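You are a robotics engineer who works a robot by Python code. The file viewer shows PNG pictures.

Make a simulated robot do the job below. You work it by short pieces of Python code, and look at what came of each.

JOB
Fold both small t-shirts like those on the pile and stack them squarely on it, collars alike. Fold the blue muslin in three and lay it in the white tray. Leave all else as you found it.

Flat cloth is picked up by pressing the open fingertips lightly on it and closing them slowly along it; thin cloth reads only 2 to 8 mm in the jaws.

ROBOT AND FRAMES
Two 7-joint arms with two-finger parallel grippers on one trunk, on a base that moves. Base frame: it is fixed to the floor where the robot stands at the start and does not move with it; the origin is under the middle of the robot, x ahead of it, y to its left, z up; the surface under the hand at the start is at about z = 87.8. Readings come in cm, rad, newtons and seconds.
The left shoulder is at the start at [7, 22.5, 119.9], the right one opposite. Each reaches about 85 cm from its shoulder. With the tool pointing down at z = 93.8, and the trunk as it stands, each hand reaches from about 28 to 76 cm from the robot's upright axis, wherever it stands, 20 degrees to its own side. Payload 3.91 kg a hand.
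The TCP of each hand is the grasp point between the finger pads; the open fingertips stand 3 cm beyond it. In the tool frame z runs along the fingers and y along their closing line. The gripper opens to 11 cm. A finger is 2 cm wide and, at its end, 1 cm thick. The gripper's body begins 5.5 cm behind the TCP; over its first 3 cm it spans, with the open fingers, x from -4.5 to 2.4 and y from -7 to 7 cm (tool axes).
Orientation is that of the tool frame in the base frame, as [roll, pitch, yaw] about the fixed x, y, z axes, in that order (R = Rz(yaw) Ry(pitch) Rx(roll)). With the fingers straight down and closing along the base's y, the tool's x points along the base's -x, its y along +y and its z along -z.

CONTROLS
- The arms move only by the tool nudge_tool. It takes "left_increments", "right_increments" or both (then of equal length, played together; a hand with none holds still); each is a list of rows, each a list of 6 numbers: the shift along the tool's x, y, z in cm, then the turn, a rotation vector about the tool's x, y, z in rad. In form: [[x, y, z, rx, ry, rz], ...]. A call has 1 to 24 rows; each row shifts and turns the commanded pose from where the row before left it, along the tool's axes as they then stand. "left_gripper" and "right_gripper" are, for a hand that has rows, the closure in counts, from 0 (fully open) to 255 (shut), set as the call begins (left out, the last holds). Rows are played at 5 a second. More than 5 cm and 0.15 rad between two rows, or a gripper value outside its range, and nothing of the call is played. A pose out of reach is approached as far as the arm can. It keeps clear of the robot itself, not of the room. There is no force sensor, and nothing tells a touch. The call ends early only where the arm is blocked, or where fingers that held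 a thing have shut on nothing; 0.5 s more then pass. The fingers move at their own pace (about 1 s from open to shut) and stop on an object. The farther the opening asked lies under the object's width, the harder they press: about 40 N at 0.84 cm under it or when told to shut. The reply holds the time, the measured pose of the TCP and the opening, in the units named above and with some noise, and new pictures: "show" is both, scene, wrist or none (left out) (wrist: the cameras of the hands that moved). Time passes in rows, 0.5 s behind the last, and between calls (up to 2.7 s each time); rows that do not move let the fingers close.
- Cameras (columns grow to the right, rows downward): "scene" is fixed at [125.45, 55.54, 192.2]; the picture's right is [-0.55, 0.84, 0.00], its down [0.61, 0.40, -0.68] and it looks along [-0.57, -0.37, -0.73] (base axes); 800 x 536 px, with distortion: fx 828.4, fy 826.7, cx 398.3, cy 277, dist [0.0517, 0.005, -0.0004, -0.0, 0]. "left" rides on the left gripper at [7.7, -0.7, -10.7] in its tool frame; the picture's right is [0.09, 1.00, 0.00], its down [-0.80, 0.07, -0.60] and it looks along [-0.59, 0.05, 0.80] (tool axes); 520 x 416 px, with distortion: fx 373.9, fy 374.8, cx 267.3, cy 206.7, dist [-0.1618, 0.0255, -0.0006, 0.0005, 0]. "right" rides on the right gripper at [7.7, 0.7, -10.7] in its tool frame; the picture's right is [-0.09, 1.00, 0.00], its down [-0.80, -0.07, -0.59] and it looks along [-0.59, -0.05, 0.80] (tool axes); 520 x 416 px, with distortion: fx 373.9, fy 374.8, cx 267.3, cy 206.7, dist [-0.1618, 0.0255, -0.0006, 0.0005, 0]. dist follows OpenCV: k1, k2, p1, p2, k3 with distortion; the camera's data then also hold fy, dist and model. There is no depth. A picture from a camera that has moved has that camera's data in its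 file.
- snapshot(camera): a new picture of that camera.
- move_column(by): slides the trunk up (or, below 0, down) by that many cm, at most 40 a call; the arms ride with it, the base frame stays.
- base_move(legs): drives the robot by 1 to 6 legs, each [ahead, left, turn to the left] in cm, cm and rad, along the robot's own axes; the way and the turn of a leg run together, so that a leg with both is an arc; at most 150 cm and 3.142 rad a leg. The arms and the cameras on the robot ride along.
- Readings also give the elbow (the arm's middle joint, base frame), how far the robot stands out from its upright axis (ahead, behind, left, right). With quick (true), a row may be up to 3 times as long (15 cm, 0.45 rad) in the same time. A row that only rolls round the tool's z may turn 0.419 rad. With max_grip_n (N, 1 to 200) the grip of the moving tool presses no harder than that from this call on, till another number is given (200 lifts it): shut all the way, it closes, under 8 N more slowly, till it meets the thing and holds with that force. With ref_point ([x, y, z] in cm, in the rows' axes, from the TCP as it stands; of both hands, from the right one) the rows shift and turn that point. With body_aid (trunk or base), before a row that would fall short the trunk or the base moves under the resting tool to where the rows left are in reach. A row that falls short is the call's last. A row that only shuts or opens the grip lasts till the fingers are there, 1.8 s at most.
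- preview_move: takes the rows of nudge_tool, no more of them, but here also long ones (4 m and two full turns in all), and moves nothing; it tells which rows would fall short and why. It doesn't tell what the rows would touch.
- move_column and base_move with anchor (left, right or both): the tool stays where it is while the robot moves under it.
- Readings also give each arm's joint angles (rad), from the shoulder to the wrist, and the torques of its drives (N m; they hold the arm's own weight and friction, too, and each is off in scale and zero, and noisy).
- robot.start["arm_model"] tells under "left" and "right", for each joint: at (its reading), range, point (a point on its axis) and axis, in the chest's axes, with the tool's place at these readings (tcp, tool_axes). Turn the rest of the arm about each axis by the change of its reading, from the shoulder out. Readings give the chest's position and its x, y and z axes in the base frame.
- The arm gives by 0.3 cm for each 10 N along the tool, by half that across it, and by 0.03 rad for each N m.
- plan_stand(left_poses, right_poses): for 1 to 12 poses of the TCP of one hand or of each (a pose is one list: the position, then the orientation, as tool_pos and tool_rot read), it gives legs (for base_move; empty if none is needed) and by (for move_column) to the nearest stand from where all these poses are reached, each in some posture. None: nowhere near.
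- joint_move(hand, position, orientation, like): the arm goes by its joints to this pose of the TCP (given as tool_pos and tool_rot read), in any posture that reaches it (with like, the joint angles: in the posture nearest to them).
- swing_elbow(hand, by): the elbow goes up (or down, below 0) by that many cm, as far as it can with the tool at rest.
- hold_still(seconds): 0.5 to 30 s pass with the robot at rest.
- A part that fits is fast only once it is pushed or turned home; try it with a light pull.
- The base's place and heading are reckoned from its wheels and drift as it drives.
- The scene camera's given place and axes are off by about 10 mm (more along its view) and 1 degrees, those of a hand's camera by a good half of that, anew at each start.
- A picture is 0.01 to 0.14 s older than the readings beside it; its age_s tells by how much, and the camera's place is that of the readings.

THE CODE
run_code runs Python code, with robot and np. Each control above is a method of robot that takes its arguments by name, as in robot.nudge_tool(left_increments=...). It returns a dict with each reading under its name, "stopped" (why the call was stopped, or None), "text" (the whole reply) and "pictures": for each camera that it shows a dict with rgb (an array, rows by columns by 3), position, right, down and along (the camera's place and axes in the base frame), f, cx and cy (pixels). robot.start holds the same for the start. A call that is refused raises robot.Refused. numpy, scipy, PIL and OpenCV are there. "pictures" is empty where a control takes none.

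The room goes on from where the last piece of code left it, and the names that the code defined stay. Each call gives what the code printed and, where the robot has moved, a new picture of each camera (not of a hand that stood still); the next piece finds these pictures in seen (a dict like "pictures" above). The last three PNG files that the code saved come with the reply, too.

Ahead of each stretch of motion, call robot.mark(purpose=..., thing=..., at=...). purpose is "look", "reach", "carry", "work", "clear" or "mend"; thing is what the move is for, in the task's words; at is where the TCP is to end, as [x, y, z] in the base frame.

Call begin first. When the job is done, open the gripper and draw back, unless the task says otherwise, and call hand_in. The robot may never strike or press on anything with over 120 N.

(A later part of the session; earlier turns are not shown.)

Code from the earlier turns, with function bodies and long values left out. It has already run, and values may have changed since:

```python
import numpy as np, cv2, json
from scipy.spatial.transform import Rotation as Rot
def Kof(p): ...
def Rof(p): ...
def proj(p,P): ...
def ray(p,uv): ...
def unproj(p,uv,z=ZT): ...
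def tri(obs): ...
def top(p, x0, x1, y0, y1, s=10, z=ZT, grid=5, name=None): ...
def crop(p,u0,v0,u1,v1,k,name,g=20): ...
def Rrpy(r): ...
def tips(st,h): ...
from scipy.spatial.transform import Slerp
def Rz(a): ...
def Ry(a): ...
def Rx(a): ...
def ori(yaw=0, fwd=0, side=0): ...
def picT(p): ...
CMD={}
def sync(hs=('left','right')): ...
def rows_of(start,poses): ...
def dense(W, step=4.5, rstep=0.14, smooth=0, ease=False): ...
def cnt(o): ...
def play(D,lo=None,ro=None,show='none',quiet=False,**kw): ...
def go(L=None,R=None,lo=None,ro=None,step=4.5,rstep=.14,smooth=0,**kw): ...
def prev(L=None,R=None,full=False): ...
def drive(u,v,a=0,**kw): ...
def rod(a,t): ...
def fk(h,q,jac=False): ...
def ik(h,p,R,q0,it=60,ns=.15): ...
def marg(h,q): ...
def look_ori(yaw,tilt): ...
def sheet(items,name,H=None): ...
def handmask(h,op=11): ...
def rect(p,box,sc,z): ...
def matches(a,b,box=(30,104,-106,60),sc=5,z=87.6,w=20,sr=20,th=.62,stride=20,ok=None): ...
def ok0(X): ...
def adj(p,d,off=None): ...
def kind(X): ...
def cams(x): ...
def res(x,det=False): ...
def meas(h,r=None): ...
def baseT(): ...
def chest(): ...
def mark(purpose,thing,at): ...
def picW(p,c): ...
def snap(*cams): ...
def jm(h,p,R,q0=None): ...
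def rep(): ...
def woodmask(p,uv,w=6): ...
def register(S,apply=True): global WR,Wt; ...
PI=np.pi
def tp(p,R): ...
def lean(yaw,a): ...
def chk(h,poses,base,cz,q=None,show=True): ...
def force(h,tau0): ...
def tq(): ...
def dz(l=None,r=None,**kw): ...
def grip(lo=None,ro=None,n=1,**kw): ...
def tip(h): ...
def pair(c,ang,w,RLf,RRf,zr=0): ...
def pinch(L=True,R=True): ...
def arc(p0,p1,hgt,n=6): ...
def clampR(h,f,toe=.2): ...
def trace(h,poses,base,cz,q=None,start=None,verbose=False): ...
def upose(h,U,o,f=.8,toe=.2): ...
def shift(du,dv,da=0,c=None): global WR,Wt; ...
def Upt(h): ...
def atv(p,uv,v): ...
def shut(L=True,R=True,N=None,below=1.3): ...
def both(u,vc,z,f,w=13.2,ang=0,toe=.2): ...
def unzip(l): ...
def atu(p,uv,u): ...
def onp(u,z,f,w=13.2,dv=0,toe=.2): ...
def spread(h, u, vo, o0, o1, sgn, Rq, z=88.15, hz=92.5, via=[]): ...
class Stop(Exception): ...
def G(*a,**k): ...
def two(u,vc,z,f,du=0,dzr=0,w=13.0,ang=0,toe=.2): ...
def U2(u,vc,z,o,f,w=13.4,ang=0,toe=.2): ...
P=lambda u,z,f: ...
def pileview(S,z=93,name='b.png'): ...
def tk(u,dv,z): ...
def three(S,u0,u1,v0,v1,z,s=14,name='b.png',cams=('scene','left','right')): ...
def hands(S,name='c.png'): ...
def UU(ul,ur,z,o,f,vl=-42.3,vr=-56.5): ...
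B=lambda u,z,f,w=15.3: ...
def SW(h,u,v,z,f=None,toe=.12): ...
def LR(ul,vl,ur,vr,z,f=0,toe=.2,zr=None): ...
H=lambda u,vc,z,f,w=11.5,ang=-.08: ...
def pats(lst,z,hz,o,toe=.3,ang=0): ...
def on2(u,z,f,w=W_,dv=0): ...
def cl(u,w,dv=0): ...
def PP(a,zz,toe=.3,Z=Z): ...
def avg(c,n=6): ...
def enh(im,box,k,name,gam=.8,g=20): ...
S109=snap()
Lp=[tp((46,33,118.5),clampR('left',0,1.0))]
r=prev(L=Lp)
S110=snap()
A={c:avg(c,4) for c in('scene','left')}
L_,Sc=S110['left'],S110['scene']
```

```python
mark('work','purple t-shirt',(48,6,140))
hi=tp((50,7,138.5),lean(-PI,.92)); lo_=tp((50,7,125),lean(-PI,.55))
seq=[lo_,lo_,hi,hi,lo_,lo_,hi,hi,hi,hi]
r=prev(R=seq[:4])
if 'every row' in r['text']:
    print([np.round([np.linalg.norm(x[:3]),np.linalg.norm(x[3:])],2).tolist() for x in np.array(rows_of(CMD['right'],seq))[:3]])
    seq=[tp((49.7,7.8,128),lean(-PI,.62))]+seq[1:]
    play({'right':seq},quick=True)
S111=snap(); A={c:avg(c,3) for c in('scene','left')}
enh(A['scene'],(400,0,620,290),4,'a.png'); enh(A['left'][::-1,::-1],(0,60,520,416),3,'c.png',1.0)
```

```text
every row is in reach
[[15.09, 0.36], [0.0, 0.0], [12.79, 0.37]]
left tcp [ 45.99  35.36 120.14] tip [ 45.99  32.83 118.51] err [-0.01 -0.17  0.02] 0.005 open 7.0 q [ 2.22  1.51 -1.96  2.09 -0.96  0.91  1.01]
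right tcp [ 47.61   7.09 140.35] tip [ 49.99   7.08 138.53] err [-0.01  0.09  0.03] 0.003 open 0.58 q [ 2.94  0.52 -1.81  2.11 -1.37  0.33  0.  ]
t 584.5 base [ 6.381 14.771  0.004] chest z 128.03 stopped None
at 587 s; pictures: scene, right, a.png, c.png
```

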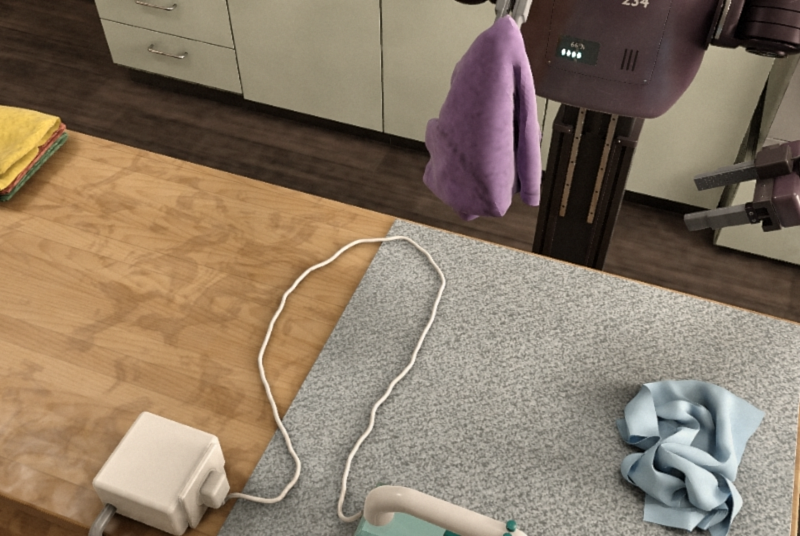

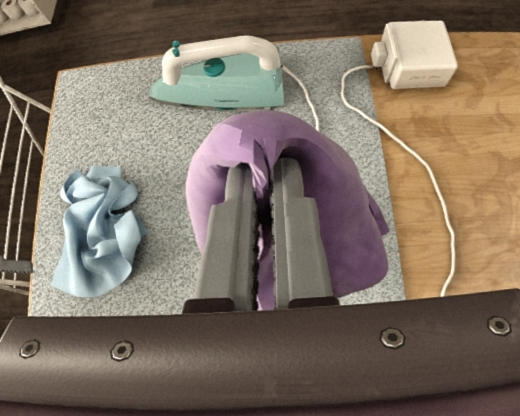

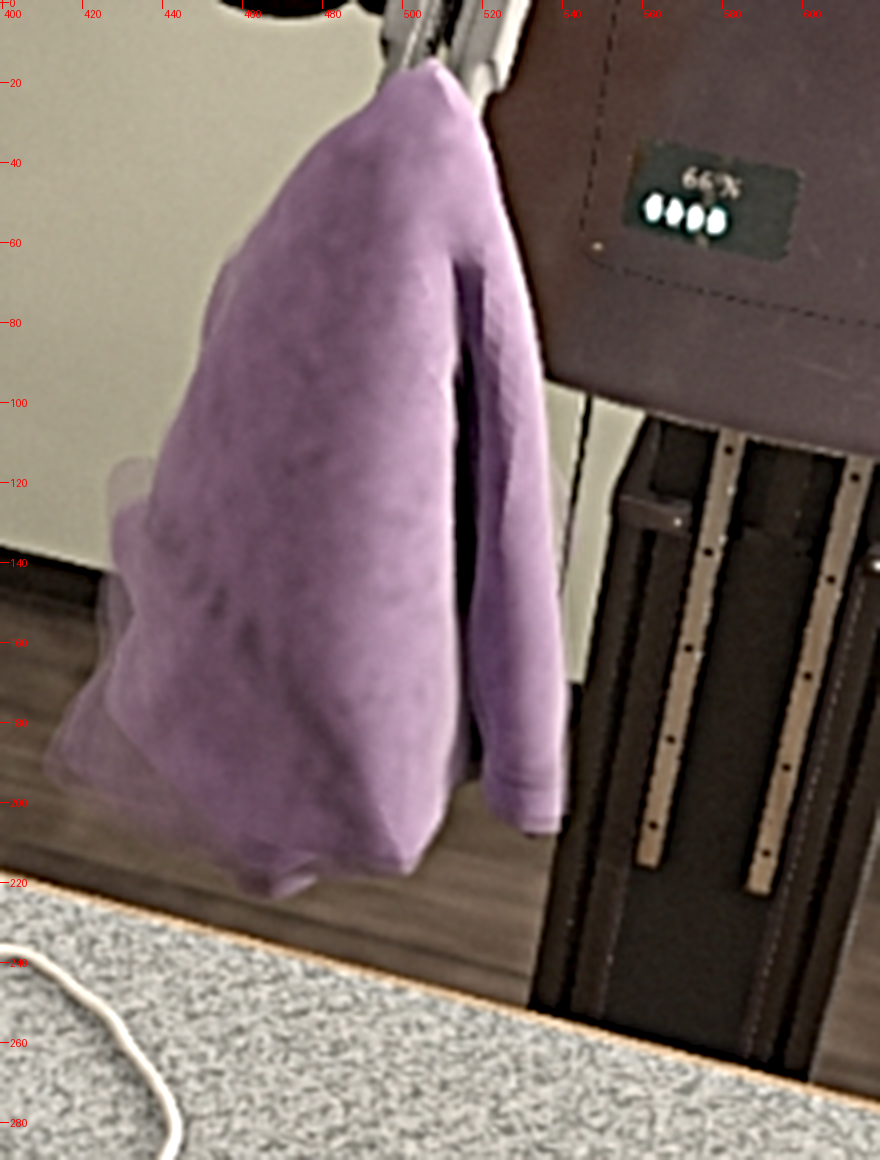

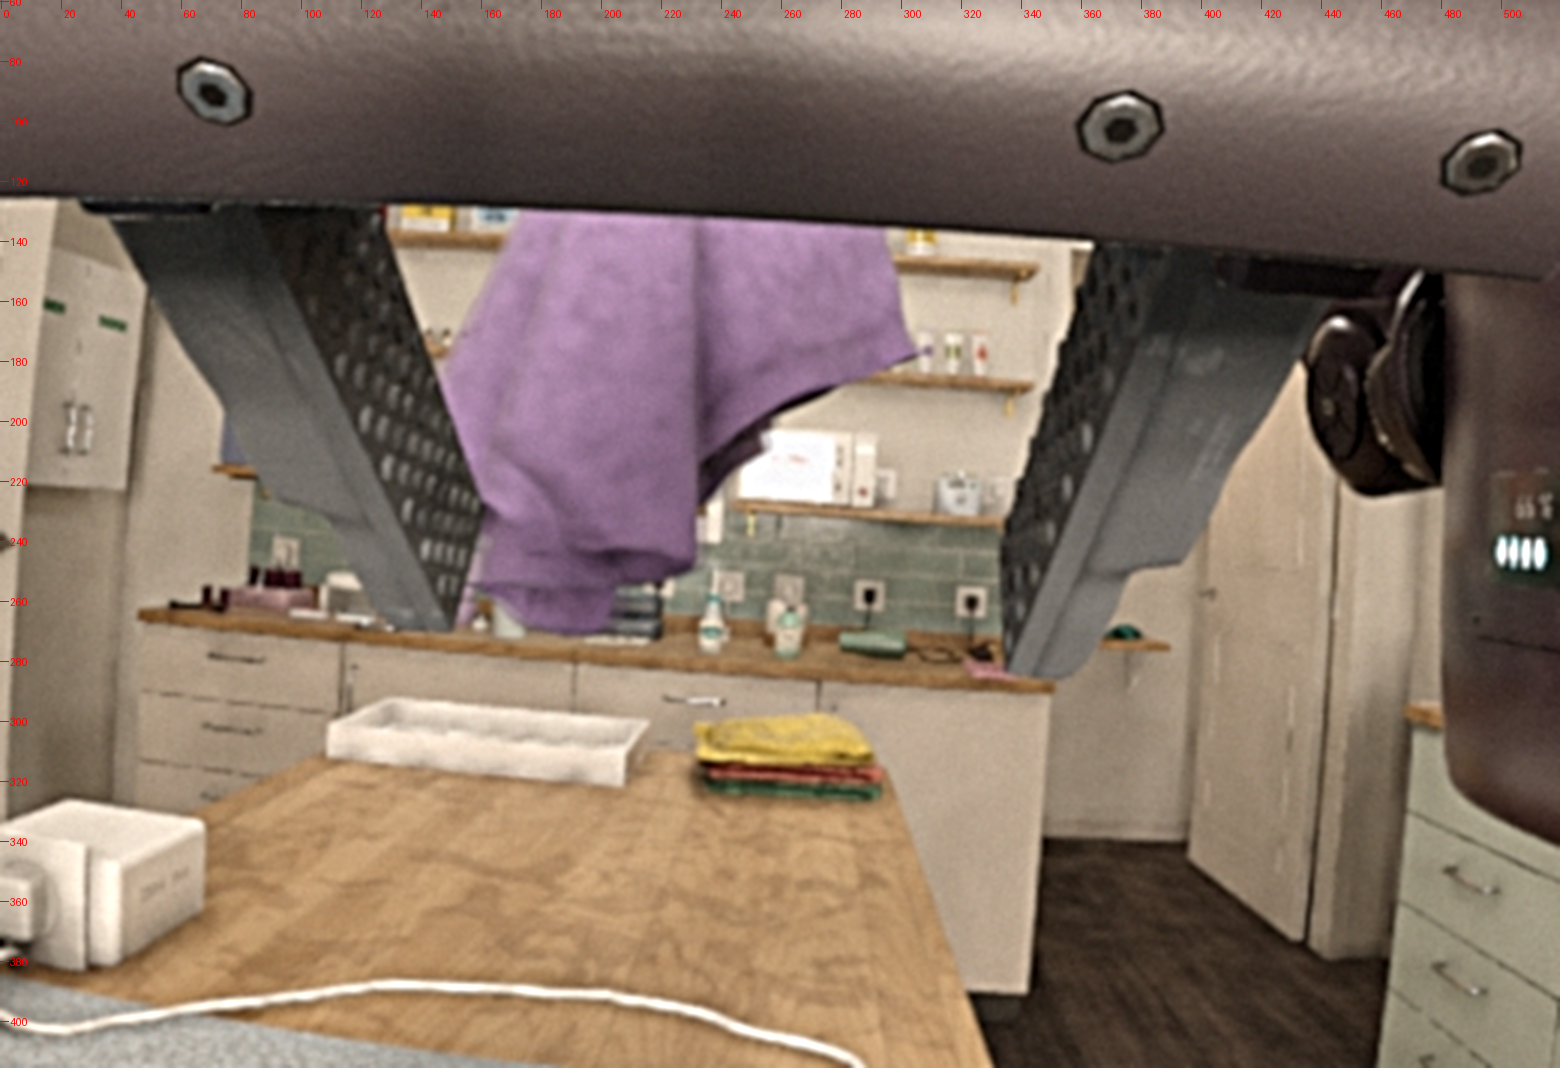

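```python
S112=snap()
enh(S112['scene']['rgb'],(380,0,600,290),4,'a.png'); enh(S112['left']['rgb'][::-1,::-1],(100,100,400,330),4,'b.png',1.0); enh(S112['right']['rgb'],(160,90,460,330),3,'c.png',.7)
```

```text
at 589 s; pictures: a.png, b.png, c.png
```

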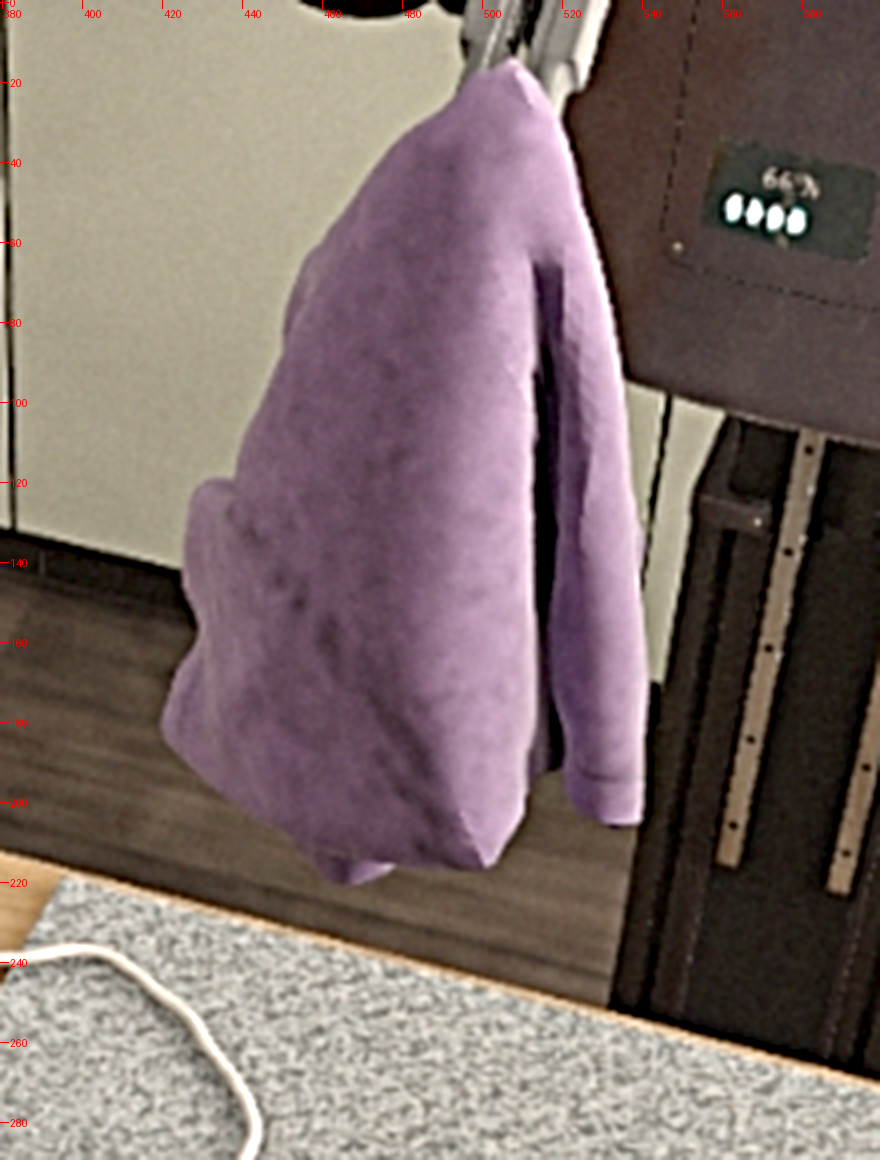

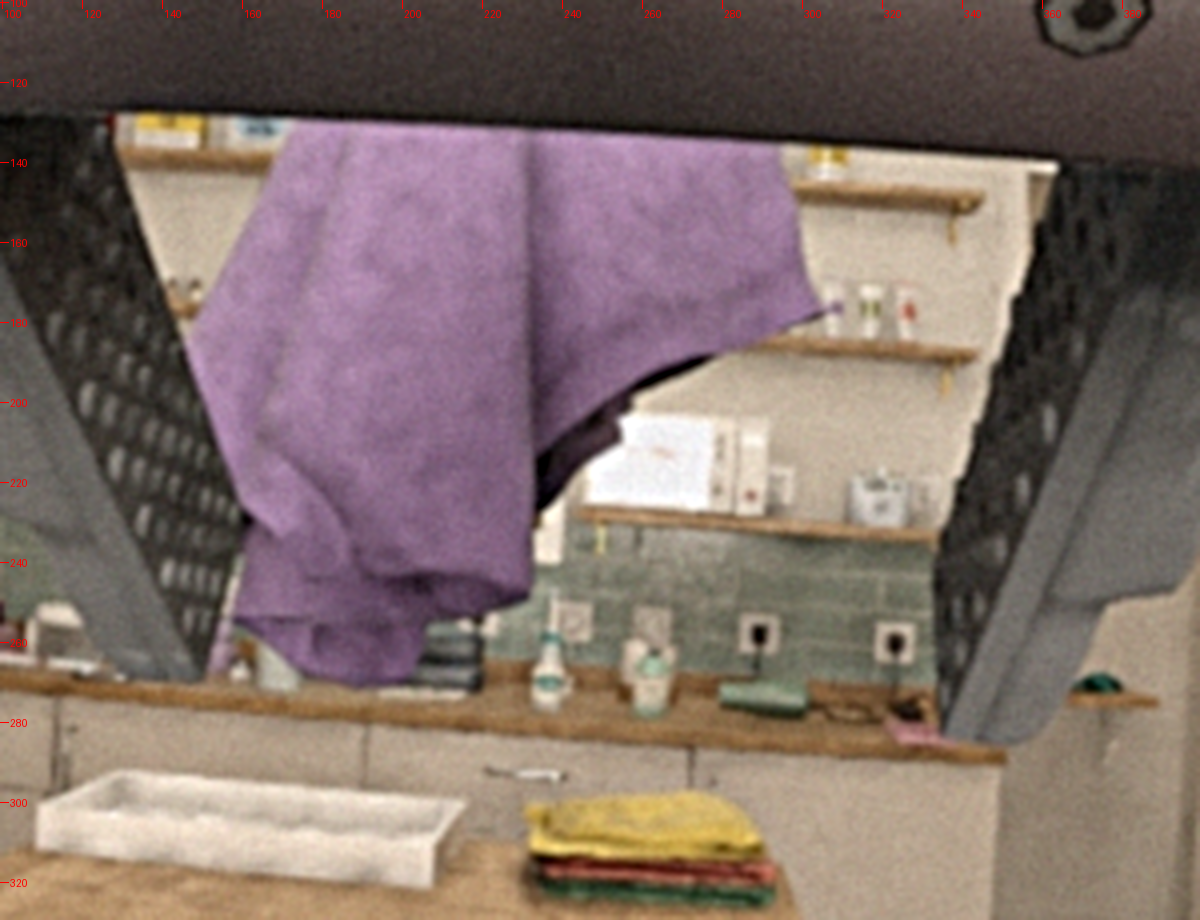

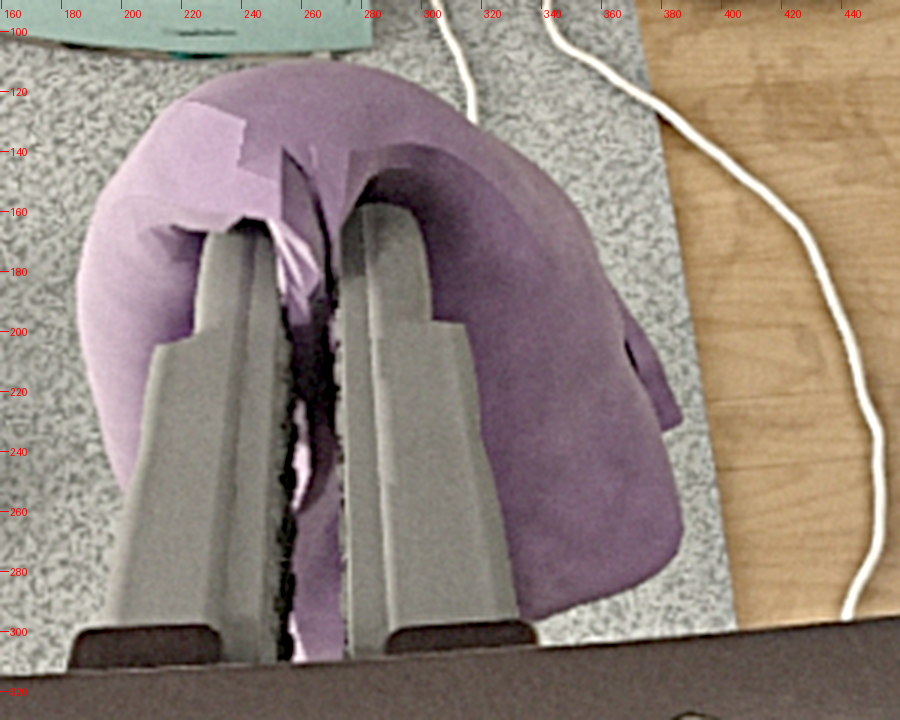

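```python
S113=snap();L_,Sc=S113['left'],S113['scene']
enh(L_['rgb'],(260,130,400,260),6,'b.png',1.0); enh(Sc['rgb'],(470,130,570,230),7,'a.png')
for n,a,b in [('collar tip',(353,207),(521,193)),('collar low',(338,173),(539,206)),('near corner',(288,167),(513,192))]:
    X,e=tri([(L_,a),(Sc,b)]); print(n,X.round(1),np.round(e,2))
```

```text
collar tip [ 55.   12.7 121.1] [0.05 0.05]
collar low [ 52.9  14.8 118. ] [0.18 0.18]
near corner [ 49.3  10.6 117. ] [0.91 0.91]
at 589 s; pictures: b.png, a.png
```

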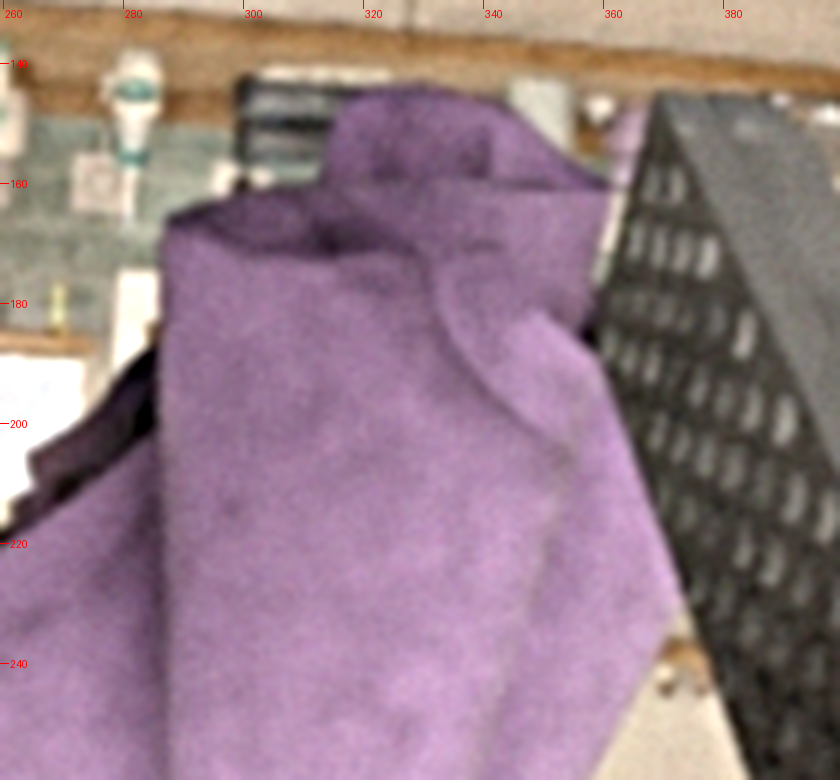

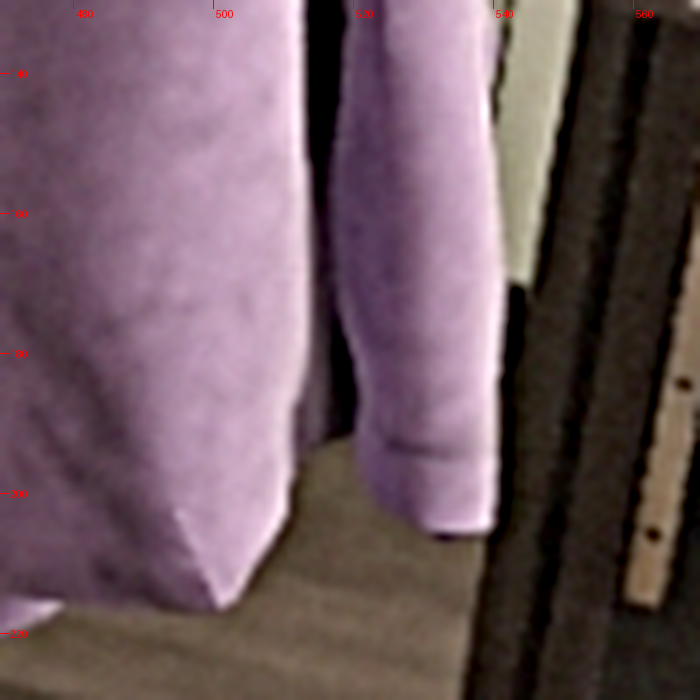

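```python
Rl=clampR('left',0,1.3)
g=np.array([52,11.7,120.6])
Lp=[tp((52,21,121.5),Rl),tp(g,Rl)]
r=prev(L=Lp); assert 'every row' in r['text']
mark('reach','purple t-shirt',Lp[-1][0])
G(L=Lp,lo=9.2,step=3.5,smooth=1)
S114=snap('left','scene')
shut(R=False,N=25,below=.1)
enh(S114['left']['rgb'],(0,0,520,416),2,'b.png',1.0)
```

```text
every row is in reach
left tcp [ 52.01  14.4  121.39] tip [ 52.    11.51 120.58] err [ 0.01 -0.19 -0.01] 0.003 open 0.48 q [ 1.9   0.97 -1.96  2.02 -0.07  0.57  1.54]
right tcp [ 47.59   6.99 140.33] tip [ 49.97   6.99 138.51] err [-0.02 -0.01  0.01] 0.002 open 0.58 q [ 2.94  0.52 -1.8   2.11 -1.37  0.33  0.  ]
t 596.8 base [ 6.39  14.768  0.004] chest z 127.95 stopped None
at 597 s; pictures: scene, left, b.png
```

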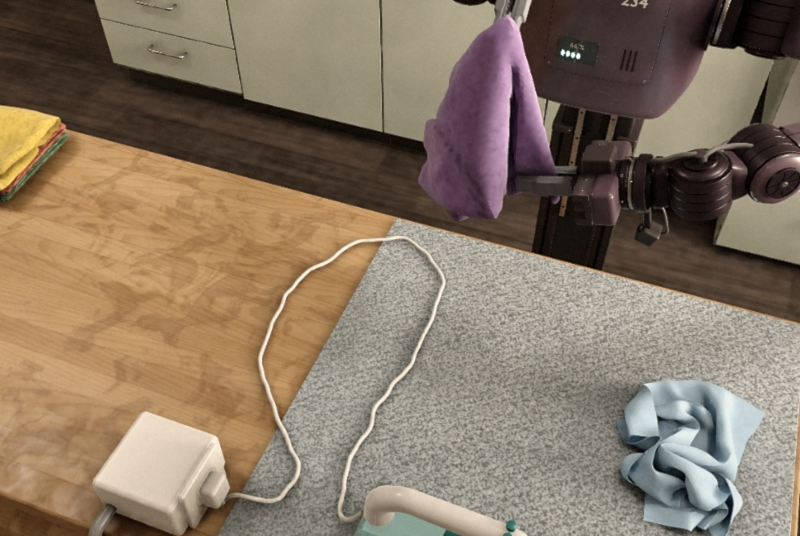

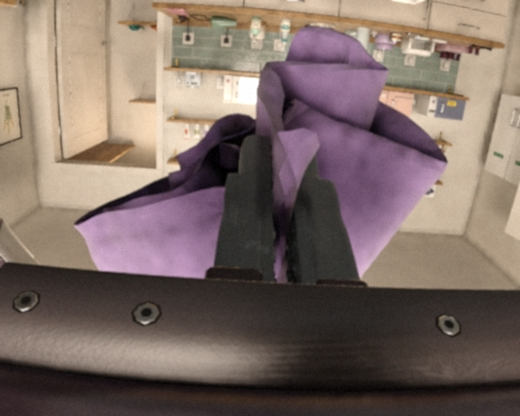

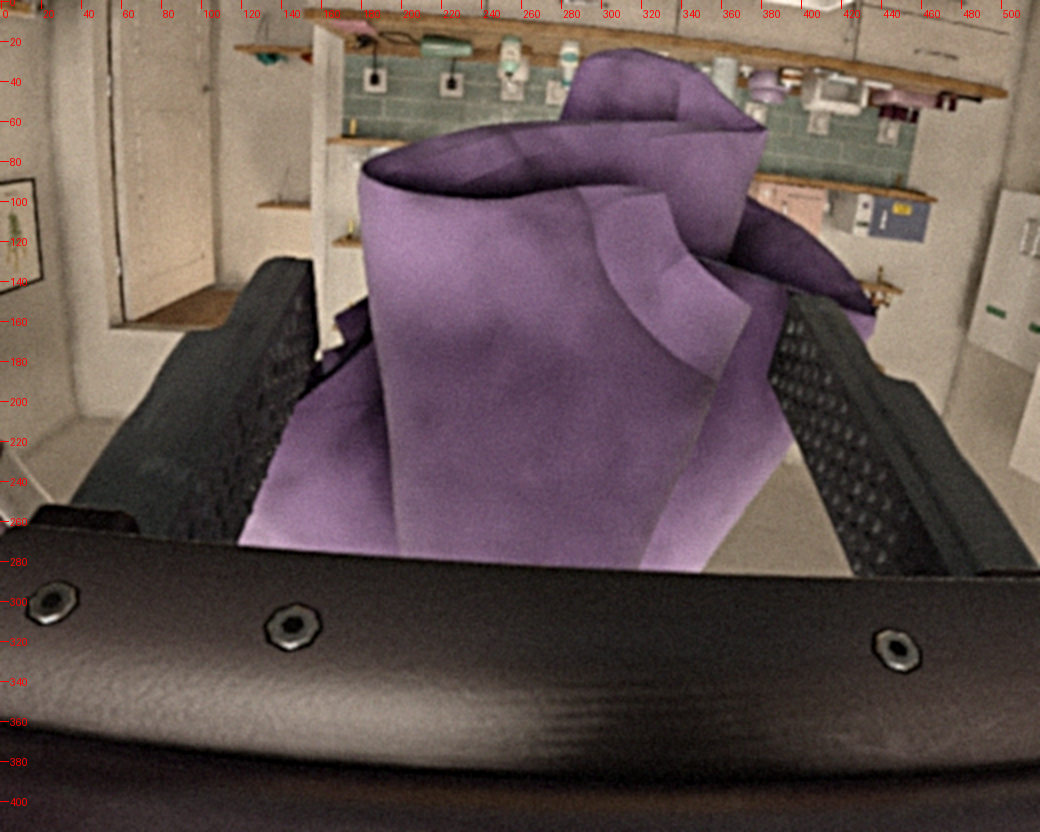

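```python
Lp=[tp((51.5,19,125.5),clampR('left',0,1.25)),tp((51,23,131.5),clampR('left',0,1.15)),tp((50.5,24,138.5),clampR('left',0,1.1))]
r=prev(L=Lp); assert 'every row' in r['text']
mark('work','purple t-shirt',Lp[-1][0])
G(L=Lp,step=4,smooth=1); rep()
S115=snap()
enh(S115['scene']['rgb'],(400,0,700,300),3,'a.png'); enh(S115['left']['rgb'][::-1,::-1],(0,0,520,416),2,'b.png',1.0)
```

```text
every row is in reach
left tcp [ 50.46  26.47 139.87] tip [ 50.47  23.8  138.5 ] err [-0.04 -0.2   0.01] 0.004 open 0.48 q [ 2.42  1.12 -1.85  1.84 -0.58  1.06  1.66]
right tcp [ 47.58   7.06 140.35] tip [ 49.96   7.06 138.53] err [-0.04  0.06  0.03] 0.002 open 0.58 q [ 2.94  0.52 -1.8   2.11 -1.37  0.33  0.01]
t 598.9 base [ 6.39  14.768  0.004] chest z 128.01 stopped None
at 600 s; pictures: scene, left, a.png, b.png
```

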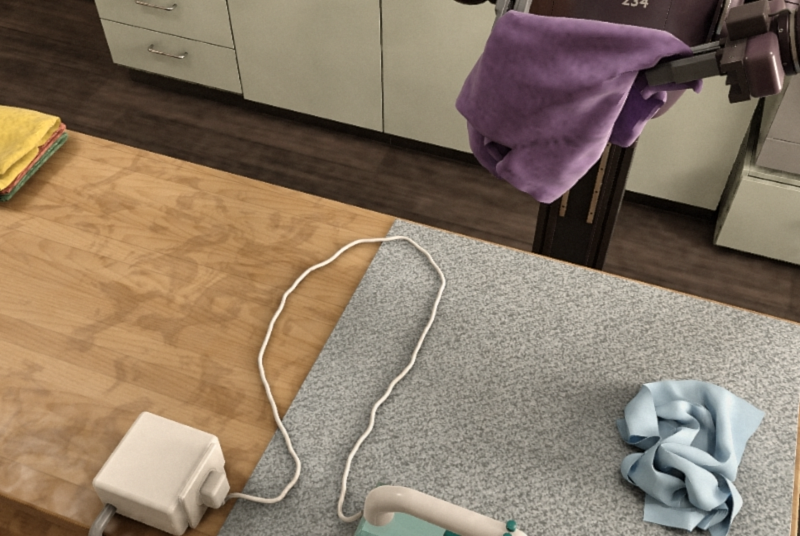

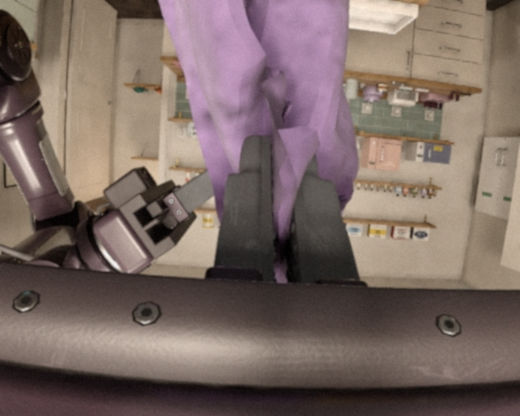

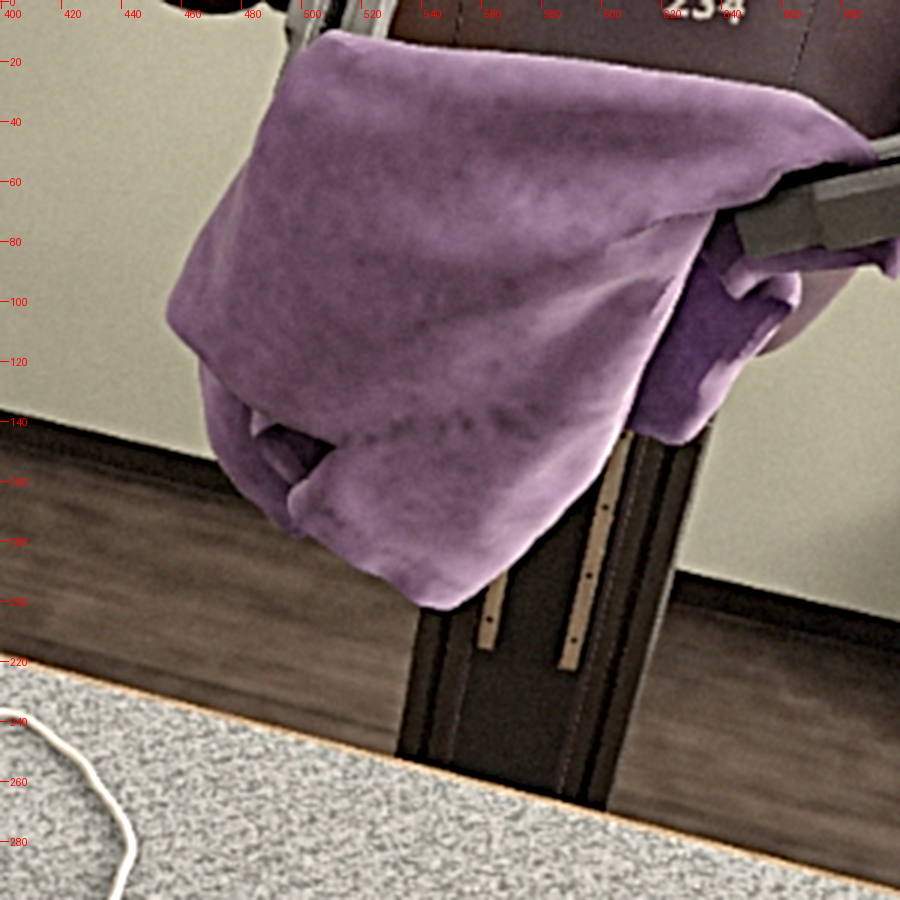

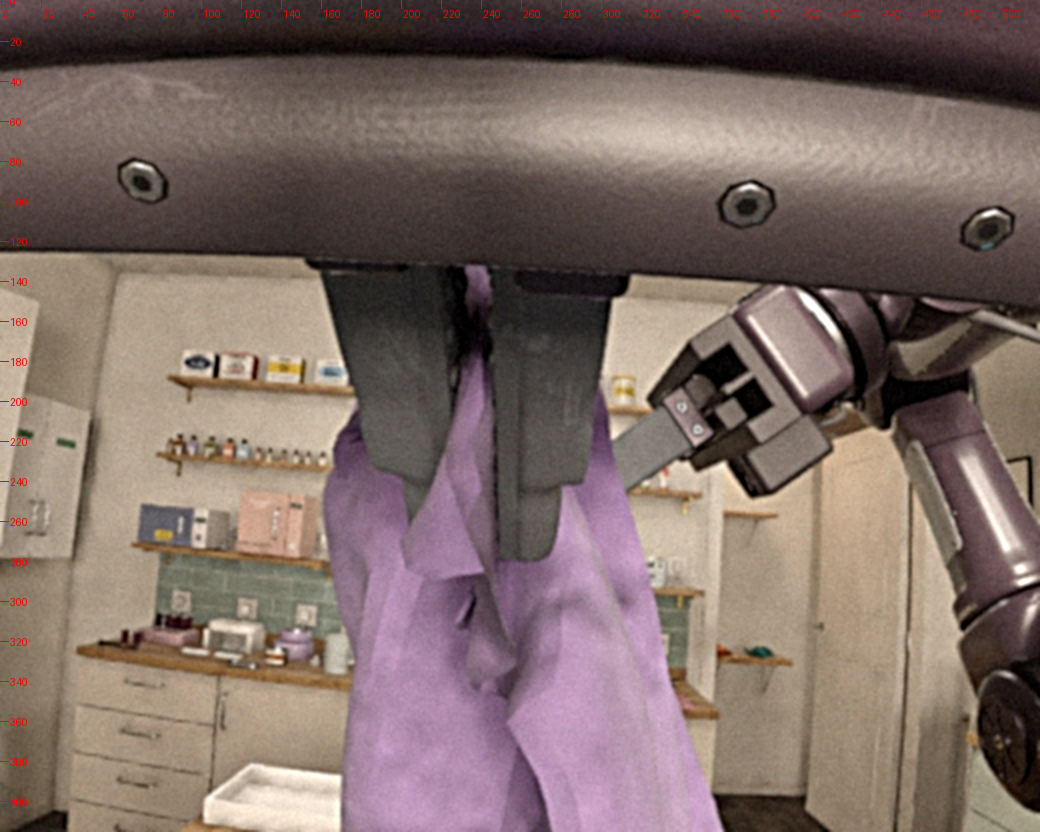

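```python
Rp=[tp((46,3,141),lean(-PI,.9)),tp((46,-4,134),lean(-PI-.5,.6)),tp((48,-6,121),clampR('right',0,1.1))]
r=prev(R=Rp); assert 'every row' in r['text']
mark('reach','purple t-shirt',Rp[-1][0])
grip(ro=7,n=3,max_grip_n=200,quiet=True)
G(R=Rp,smooth=1); rep()
S116=snap()
enh(S116['scene']['rgb'],(500,0,760,340),3,'a.png'); enh(S116['right']['rgb'][::-1,::-1],(0,0,520,416),2,'b.png',.8)
```

```text
right hand would fall short: row 1, 2, 3 (row 1: joint 1, 5 at its end (1 is at the shoulder); short by 2.3 cm and 0.017 rad; another posture of the arm reaches the last pose; with body_aid the robot looks for a place from which the rows are in reach)
Traceback (most recent call last):
  File "code174", line 3, in <module>
    r=prev(R=Rp); assert 'every row' in r['text']
                         ^^^^^^^^^^^^^^^^^^^^^^^^
AssertionError
at 600 s; pictures: scene
```

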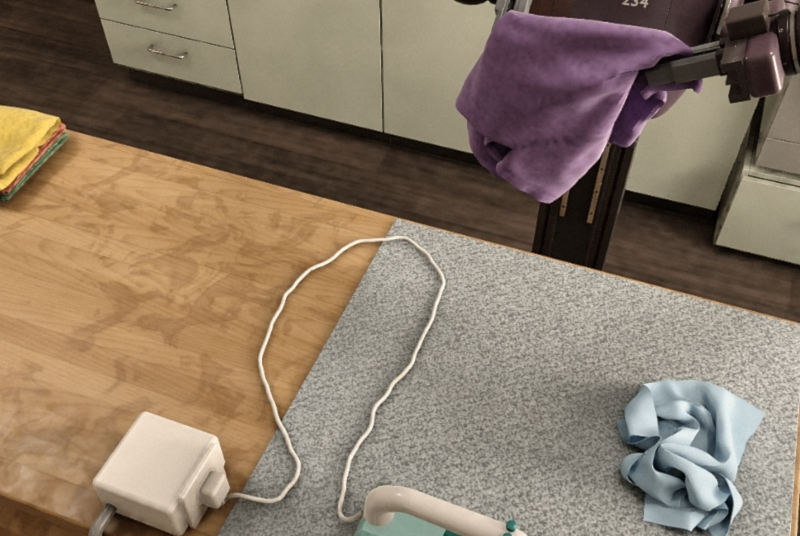

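```python
def mixR(A_,B_,t): return Slerp([0,1],Rot.from_matrix([A_,B_]))(t).as_matrix()
Re=clampR('right',0,1.1); R1=CMD['right'][1]
Rp=[tp((50,1,138),mixR(R1,Re,.15)),tp((50,-5,130),mixR(R1,Re,.6)),tp((50,-5,121),Re)]
r=prev(R=Rp); assert 'every row' in r['text']
mark('reach','purple t-shirt',Rp[-1][0])
grip(ro=7,n=3,max_grip_n=200,quiet=True)
G(R=Rp,smooth=1); rep()
S116=snap()
enh(S116['scene']['rgb'],(500,0,760,340),3,'a.png'); enh(S116['right']['rgb'][::-1,::-1],(0,0,520,416),2,'b.png',.8)
```

```text
every row is in reach
left tcp [ 50.44  26.28 139.89] tip [ 50.43  23.61 138.52] err [-0.06 -0.39  0.03] 0.005 open 0.48 q [ 2.42  1.12 -1.85  1.84 -0.58  1.06  1.66]
right tcp [ 50.12  -7.6  122.43] tip [ 50.11  -4.92 121.07] err [0.12 0.07 0.07] 0.005 open 6.97 q [ 2.21  1.44 -1.99  1.91 -0.9   1.04  0.99]
t 606.6 base [ 6.39  14.768  0.004] chest z 127.98 stopped None
at 607 s; pictures: scene, right, a.png, b.png
```

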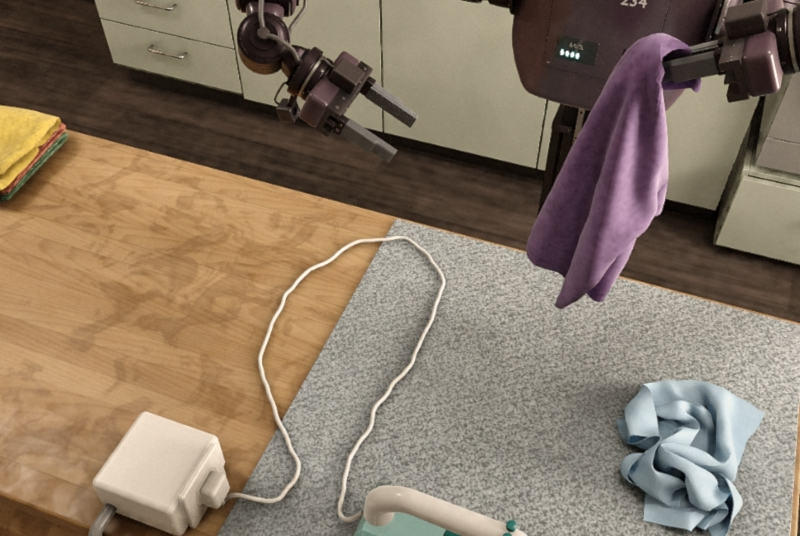

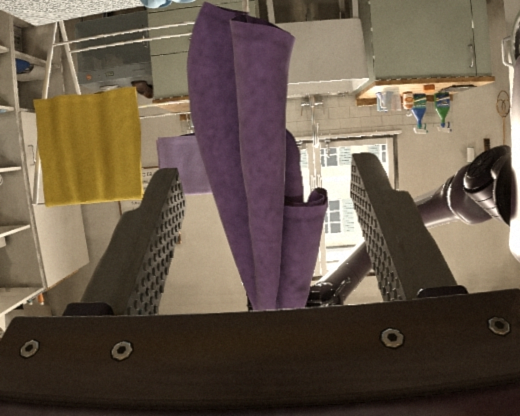

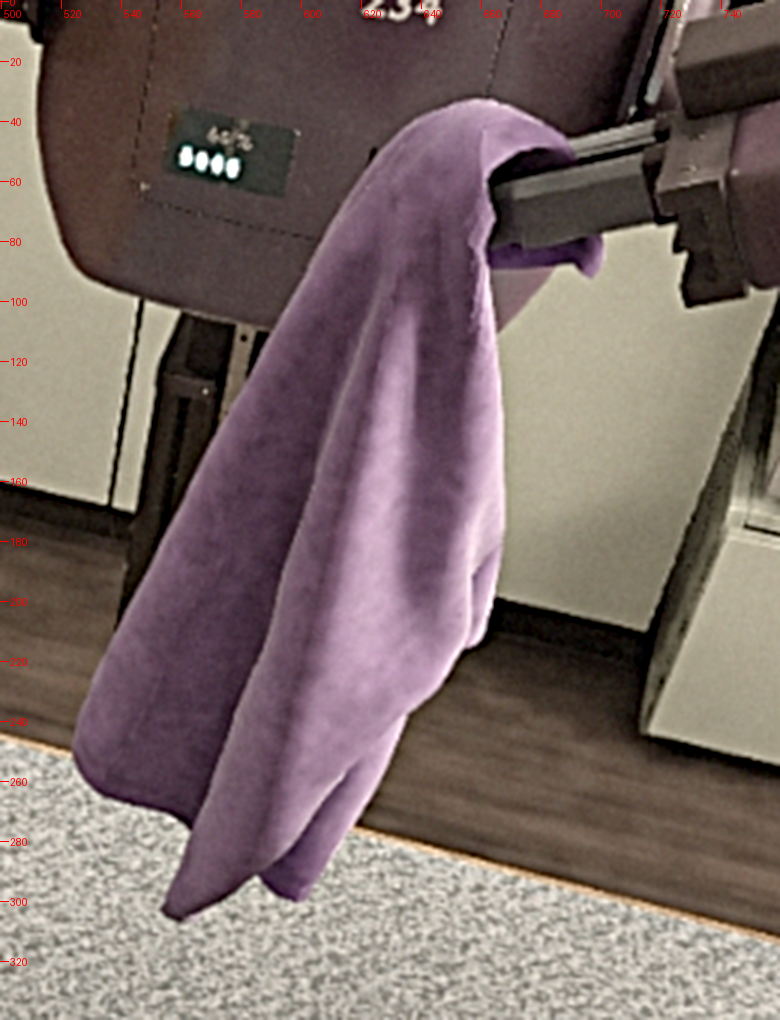

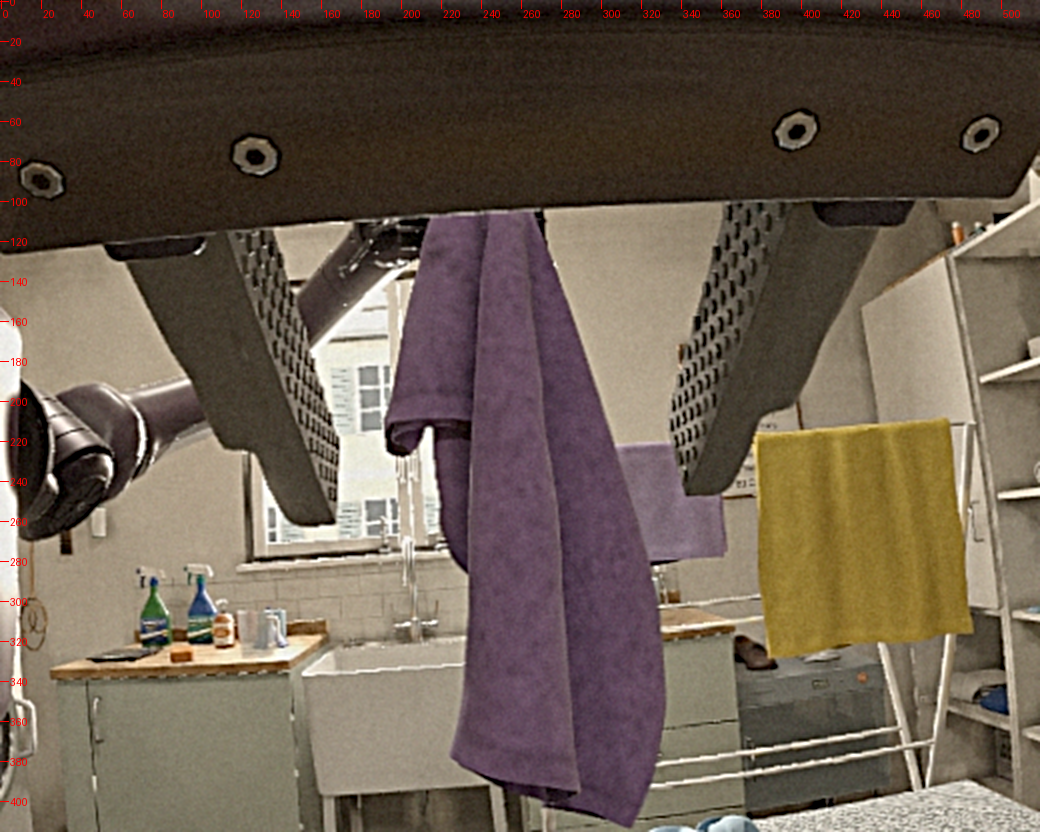

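```python
S117=snap(); A={c:avg(c,5) for c in('scene','right','left')}
enh(A['scene'],(510,160,680,320),6,'a.png'); enh(A['right'],(170,0,340,230),5,'b.png',.6); enh(A['left'],(0,0,520,416),2,'c.png',1.)
```

```text
at 607 s; pictures: a.png, b.png, c.png
```

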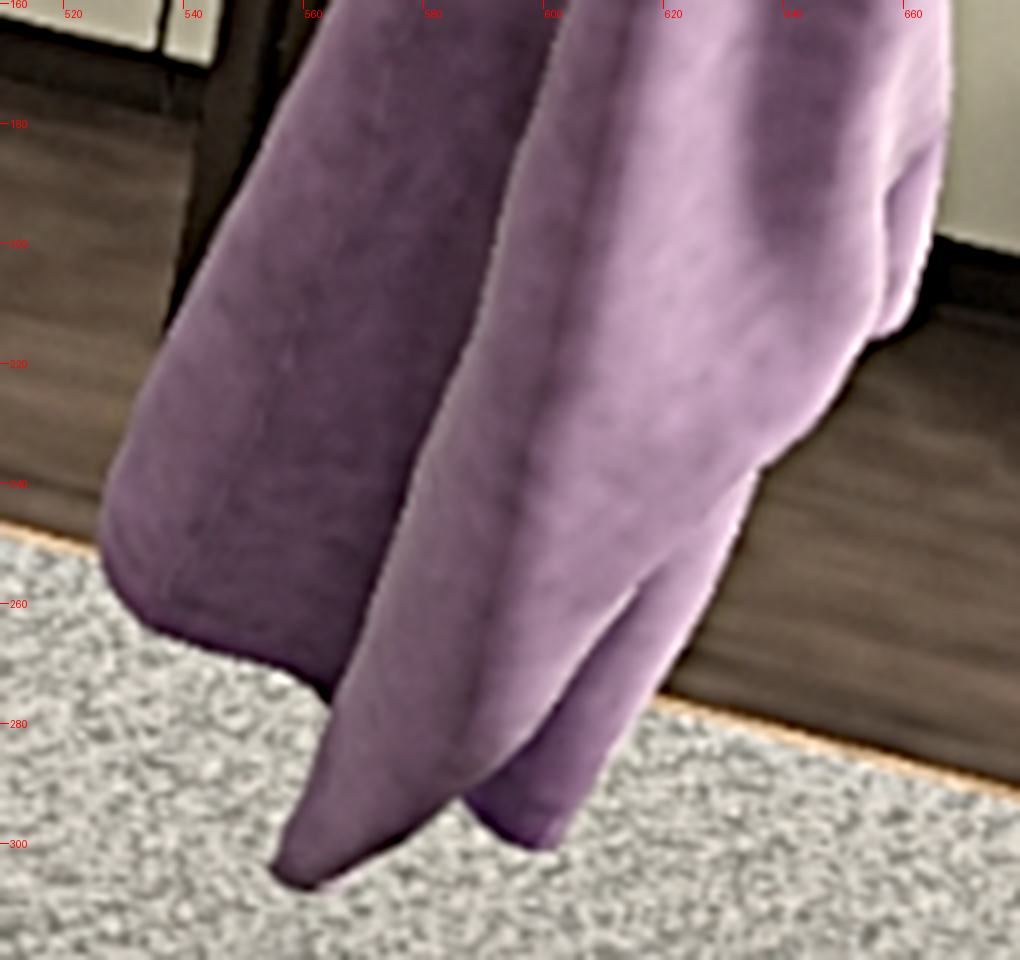

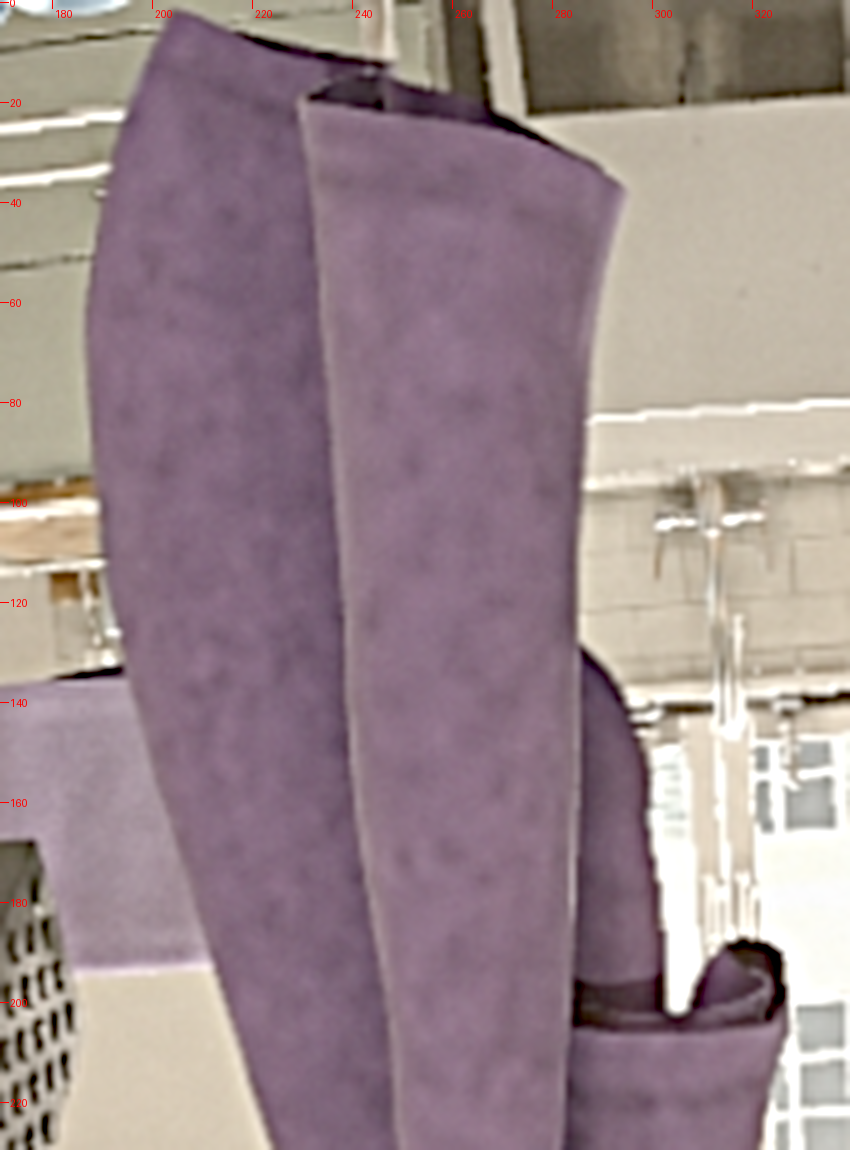

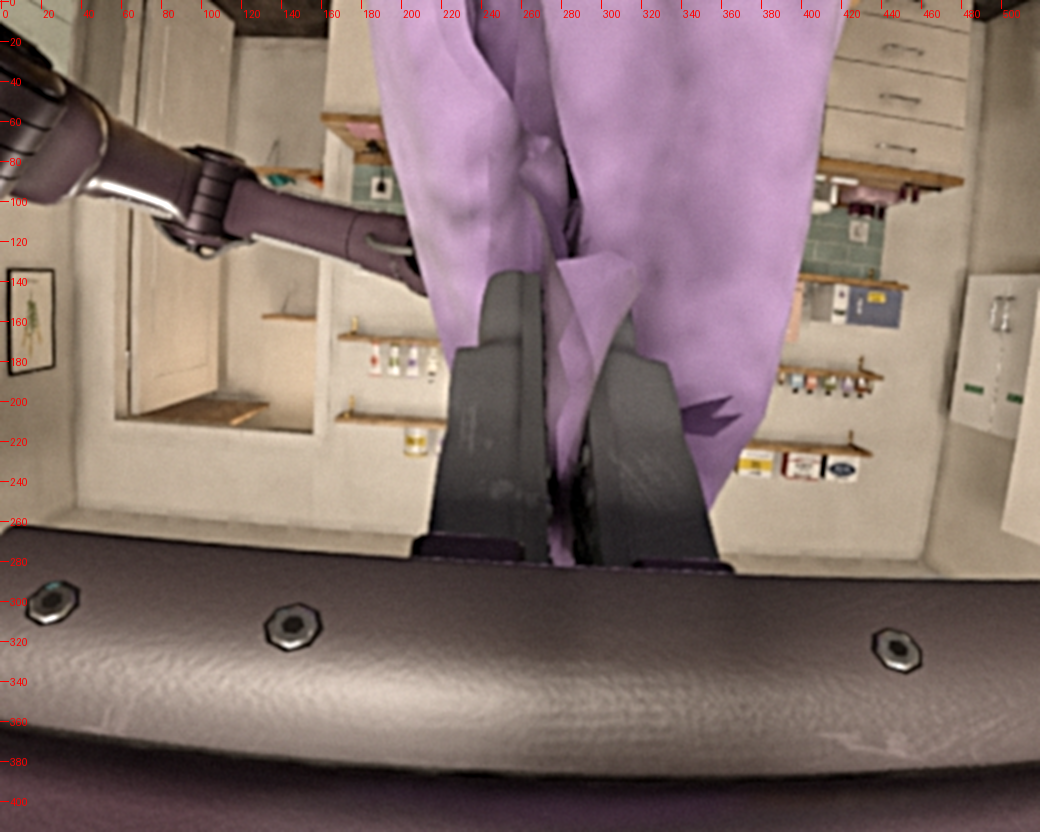

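```python
R_,Sc=S117['right'],S117['scene']
for n,a,b in [('A',(230,19),(535,263)),('A2',(230,19),(527,250)),('B',(294,37),(527,250)),('far',(205,2),(555,304)),('far2',(205,2),(561,308)),('mid',(246,12),(600,301)),('mid2',(246,12),(585,290))]:
    X,e=tri([(R_,a),(Sc,b)]); print(n,X.round(1),np.round(e,2))
for nm,uv in(('B',(294,37)),('A',(230,19)),('cuff',(326,200)),('cuff2',(284,205)),('sl2',(290,132))):
    print(nm,[(atv(R_,uv,v)[0].tolist(),proj(Sc,atv(R_,uv,v))[0].round(0).tolist()) for v in(10,14,18,22,26)])
```

```text
A [ 53.   15.6 107.3] [0.1 0.1]
A2 [ 52.5  14.  108.2] [0.56 0.56]
B [ 48.8  14.2 108.3] [2.18 2.18]
far [ 56.   19.7 103.7] [0.03 0.03]
far2 [ 56.1  20.6 103.4] [0.06 0.06]
mid [ 52.3  25.4 103.1] [0.23 0.23]
mid2 [ 52.1  23.  104. ] [0.11 0.11]
B [([47.49, 10.0, 111.11], [509.0, 208.0]), ([47.27, 14.0, 109.98], [536.0, 220.0]), ([47.04, 18.0, 108.86], [564.0, 232.0]), ([46.82, 22.0, 107.73], [591.0, 244.0]), ([46.6, 26.0, 106.61], [618.0, 256.0])]
A [([52.47, 10.0, 109.19], [498.0, 241.0]), ([52.9, 14.0, 107.81], [524.0, 258.0]), ([53.33, 18.0, 106.43], [550.0, 274.0]), ([53.76, 22.0, 105.05], [577.0, 291.0]), ([54.19, 26.0, 103.67], [603.0, 308.0])]
cuff [([45.81, 10.0, 124.35], [523.0, 125.0]), ([45.37, 14.0, 124.95], [555.0, 126.0]), ([44.93, 18.0, 125.56], [587.0, 127.0]), ([44.49, 22.0, 126.17], [621.0, 128.0]), ([44.05, 26.0, 126.77], [655.0, 129.0])]
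cuff2 [([49.3, 10.0, 124.51], [516.0, 139.0]), ([49.31, 14.0, 125.13], [547.0, 143.0]), ([49.32, 18.0, 125.76], [580.0, 146.0]), ([49.34, 22.0, 126.39], [613.0, 149.0]), ([49.35, 26.0, 127.02], [648.0, 153.0])]
sl2 [([48.38, 10.0, 118.62], [513.0, 171.0]), ([48.27, 14.0, 118.48], [542.0, 178.0]), ([48.17, 18.0, 118.33], [572.0, 186.0]), ([48.06, 22.0, 118.19], [603.0, 193.0]), ([47.96, 26.0, 118.04], [634.0, 201.0])]
at 607 s; pictures: none, as the robot has not moved
```

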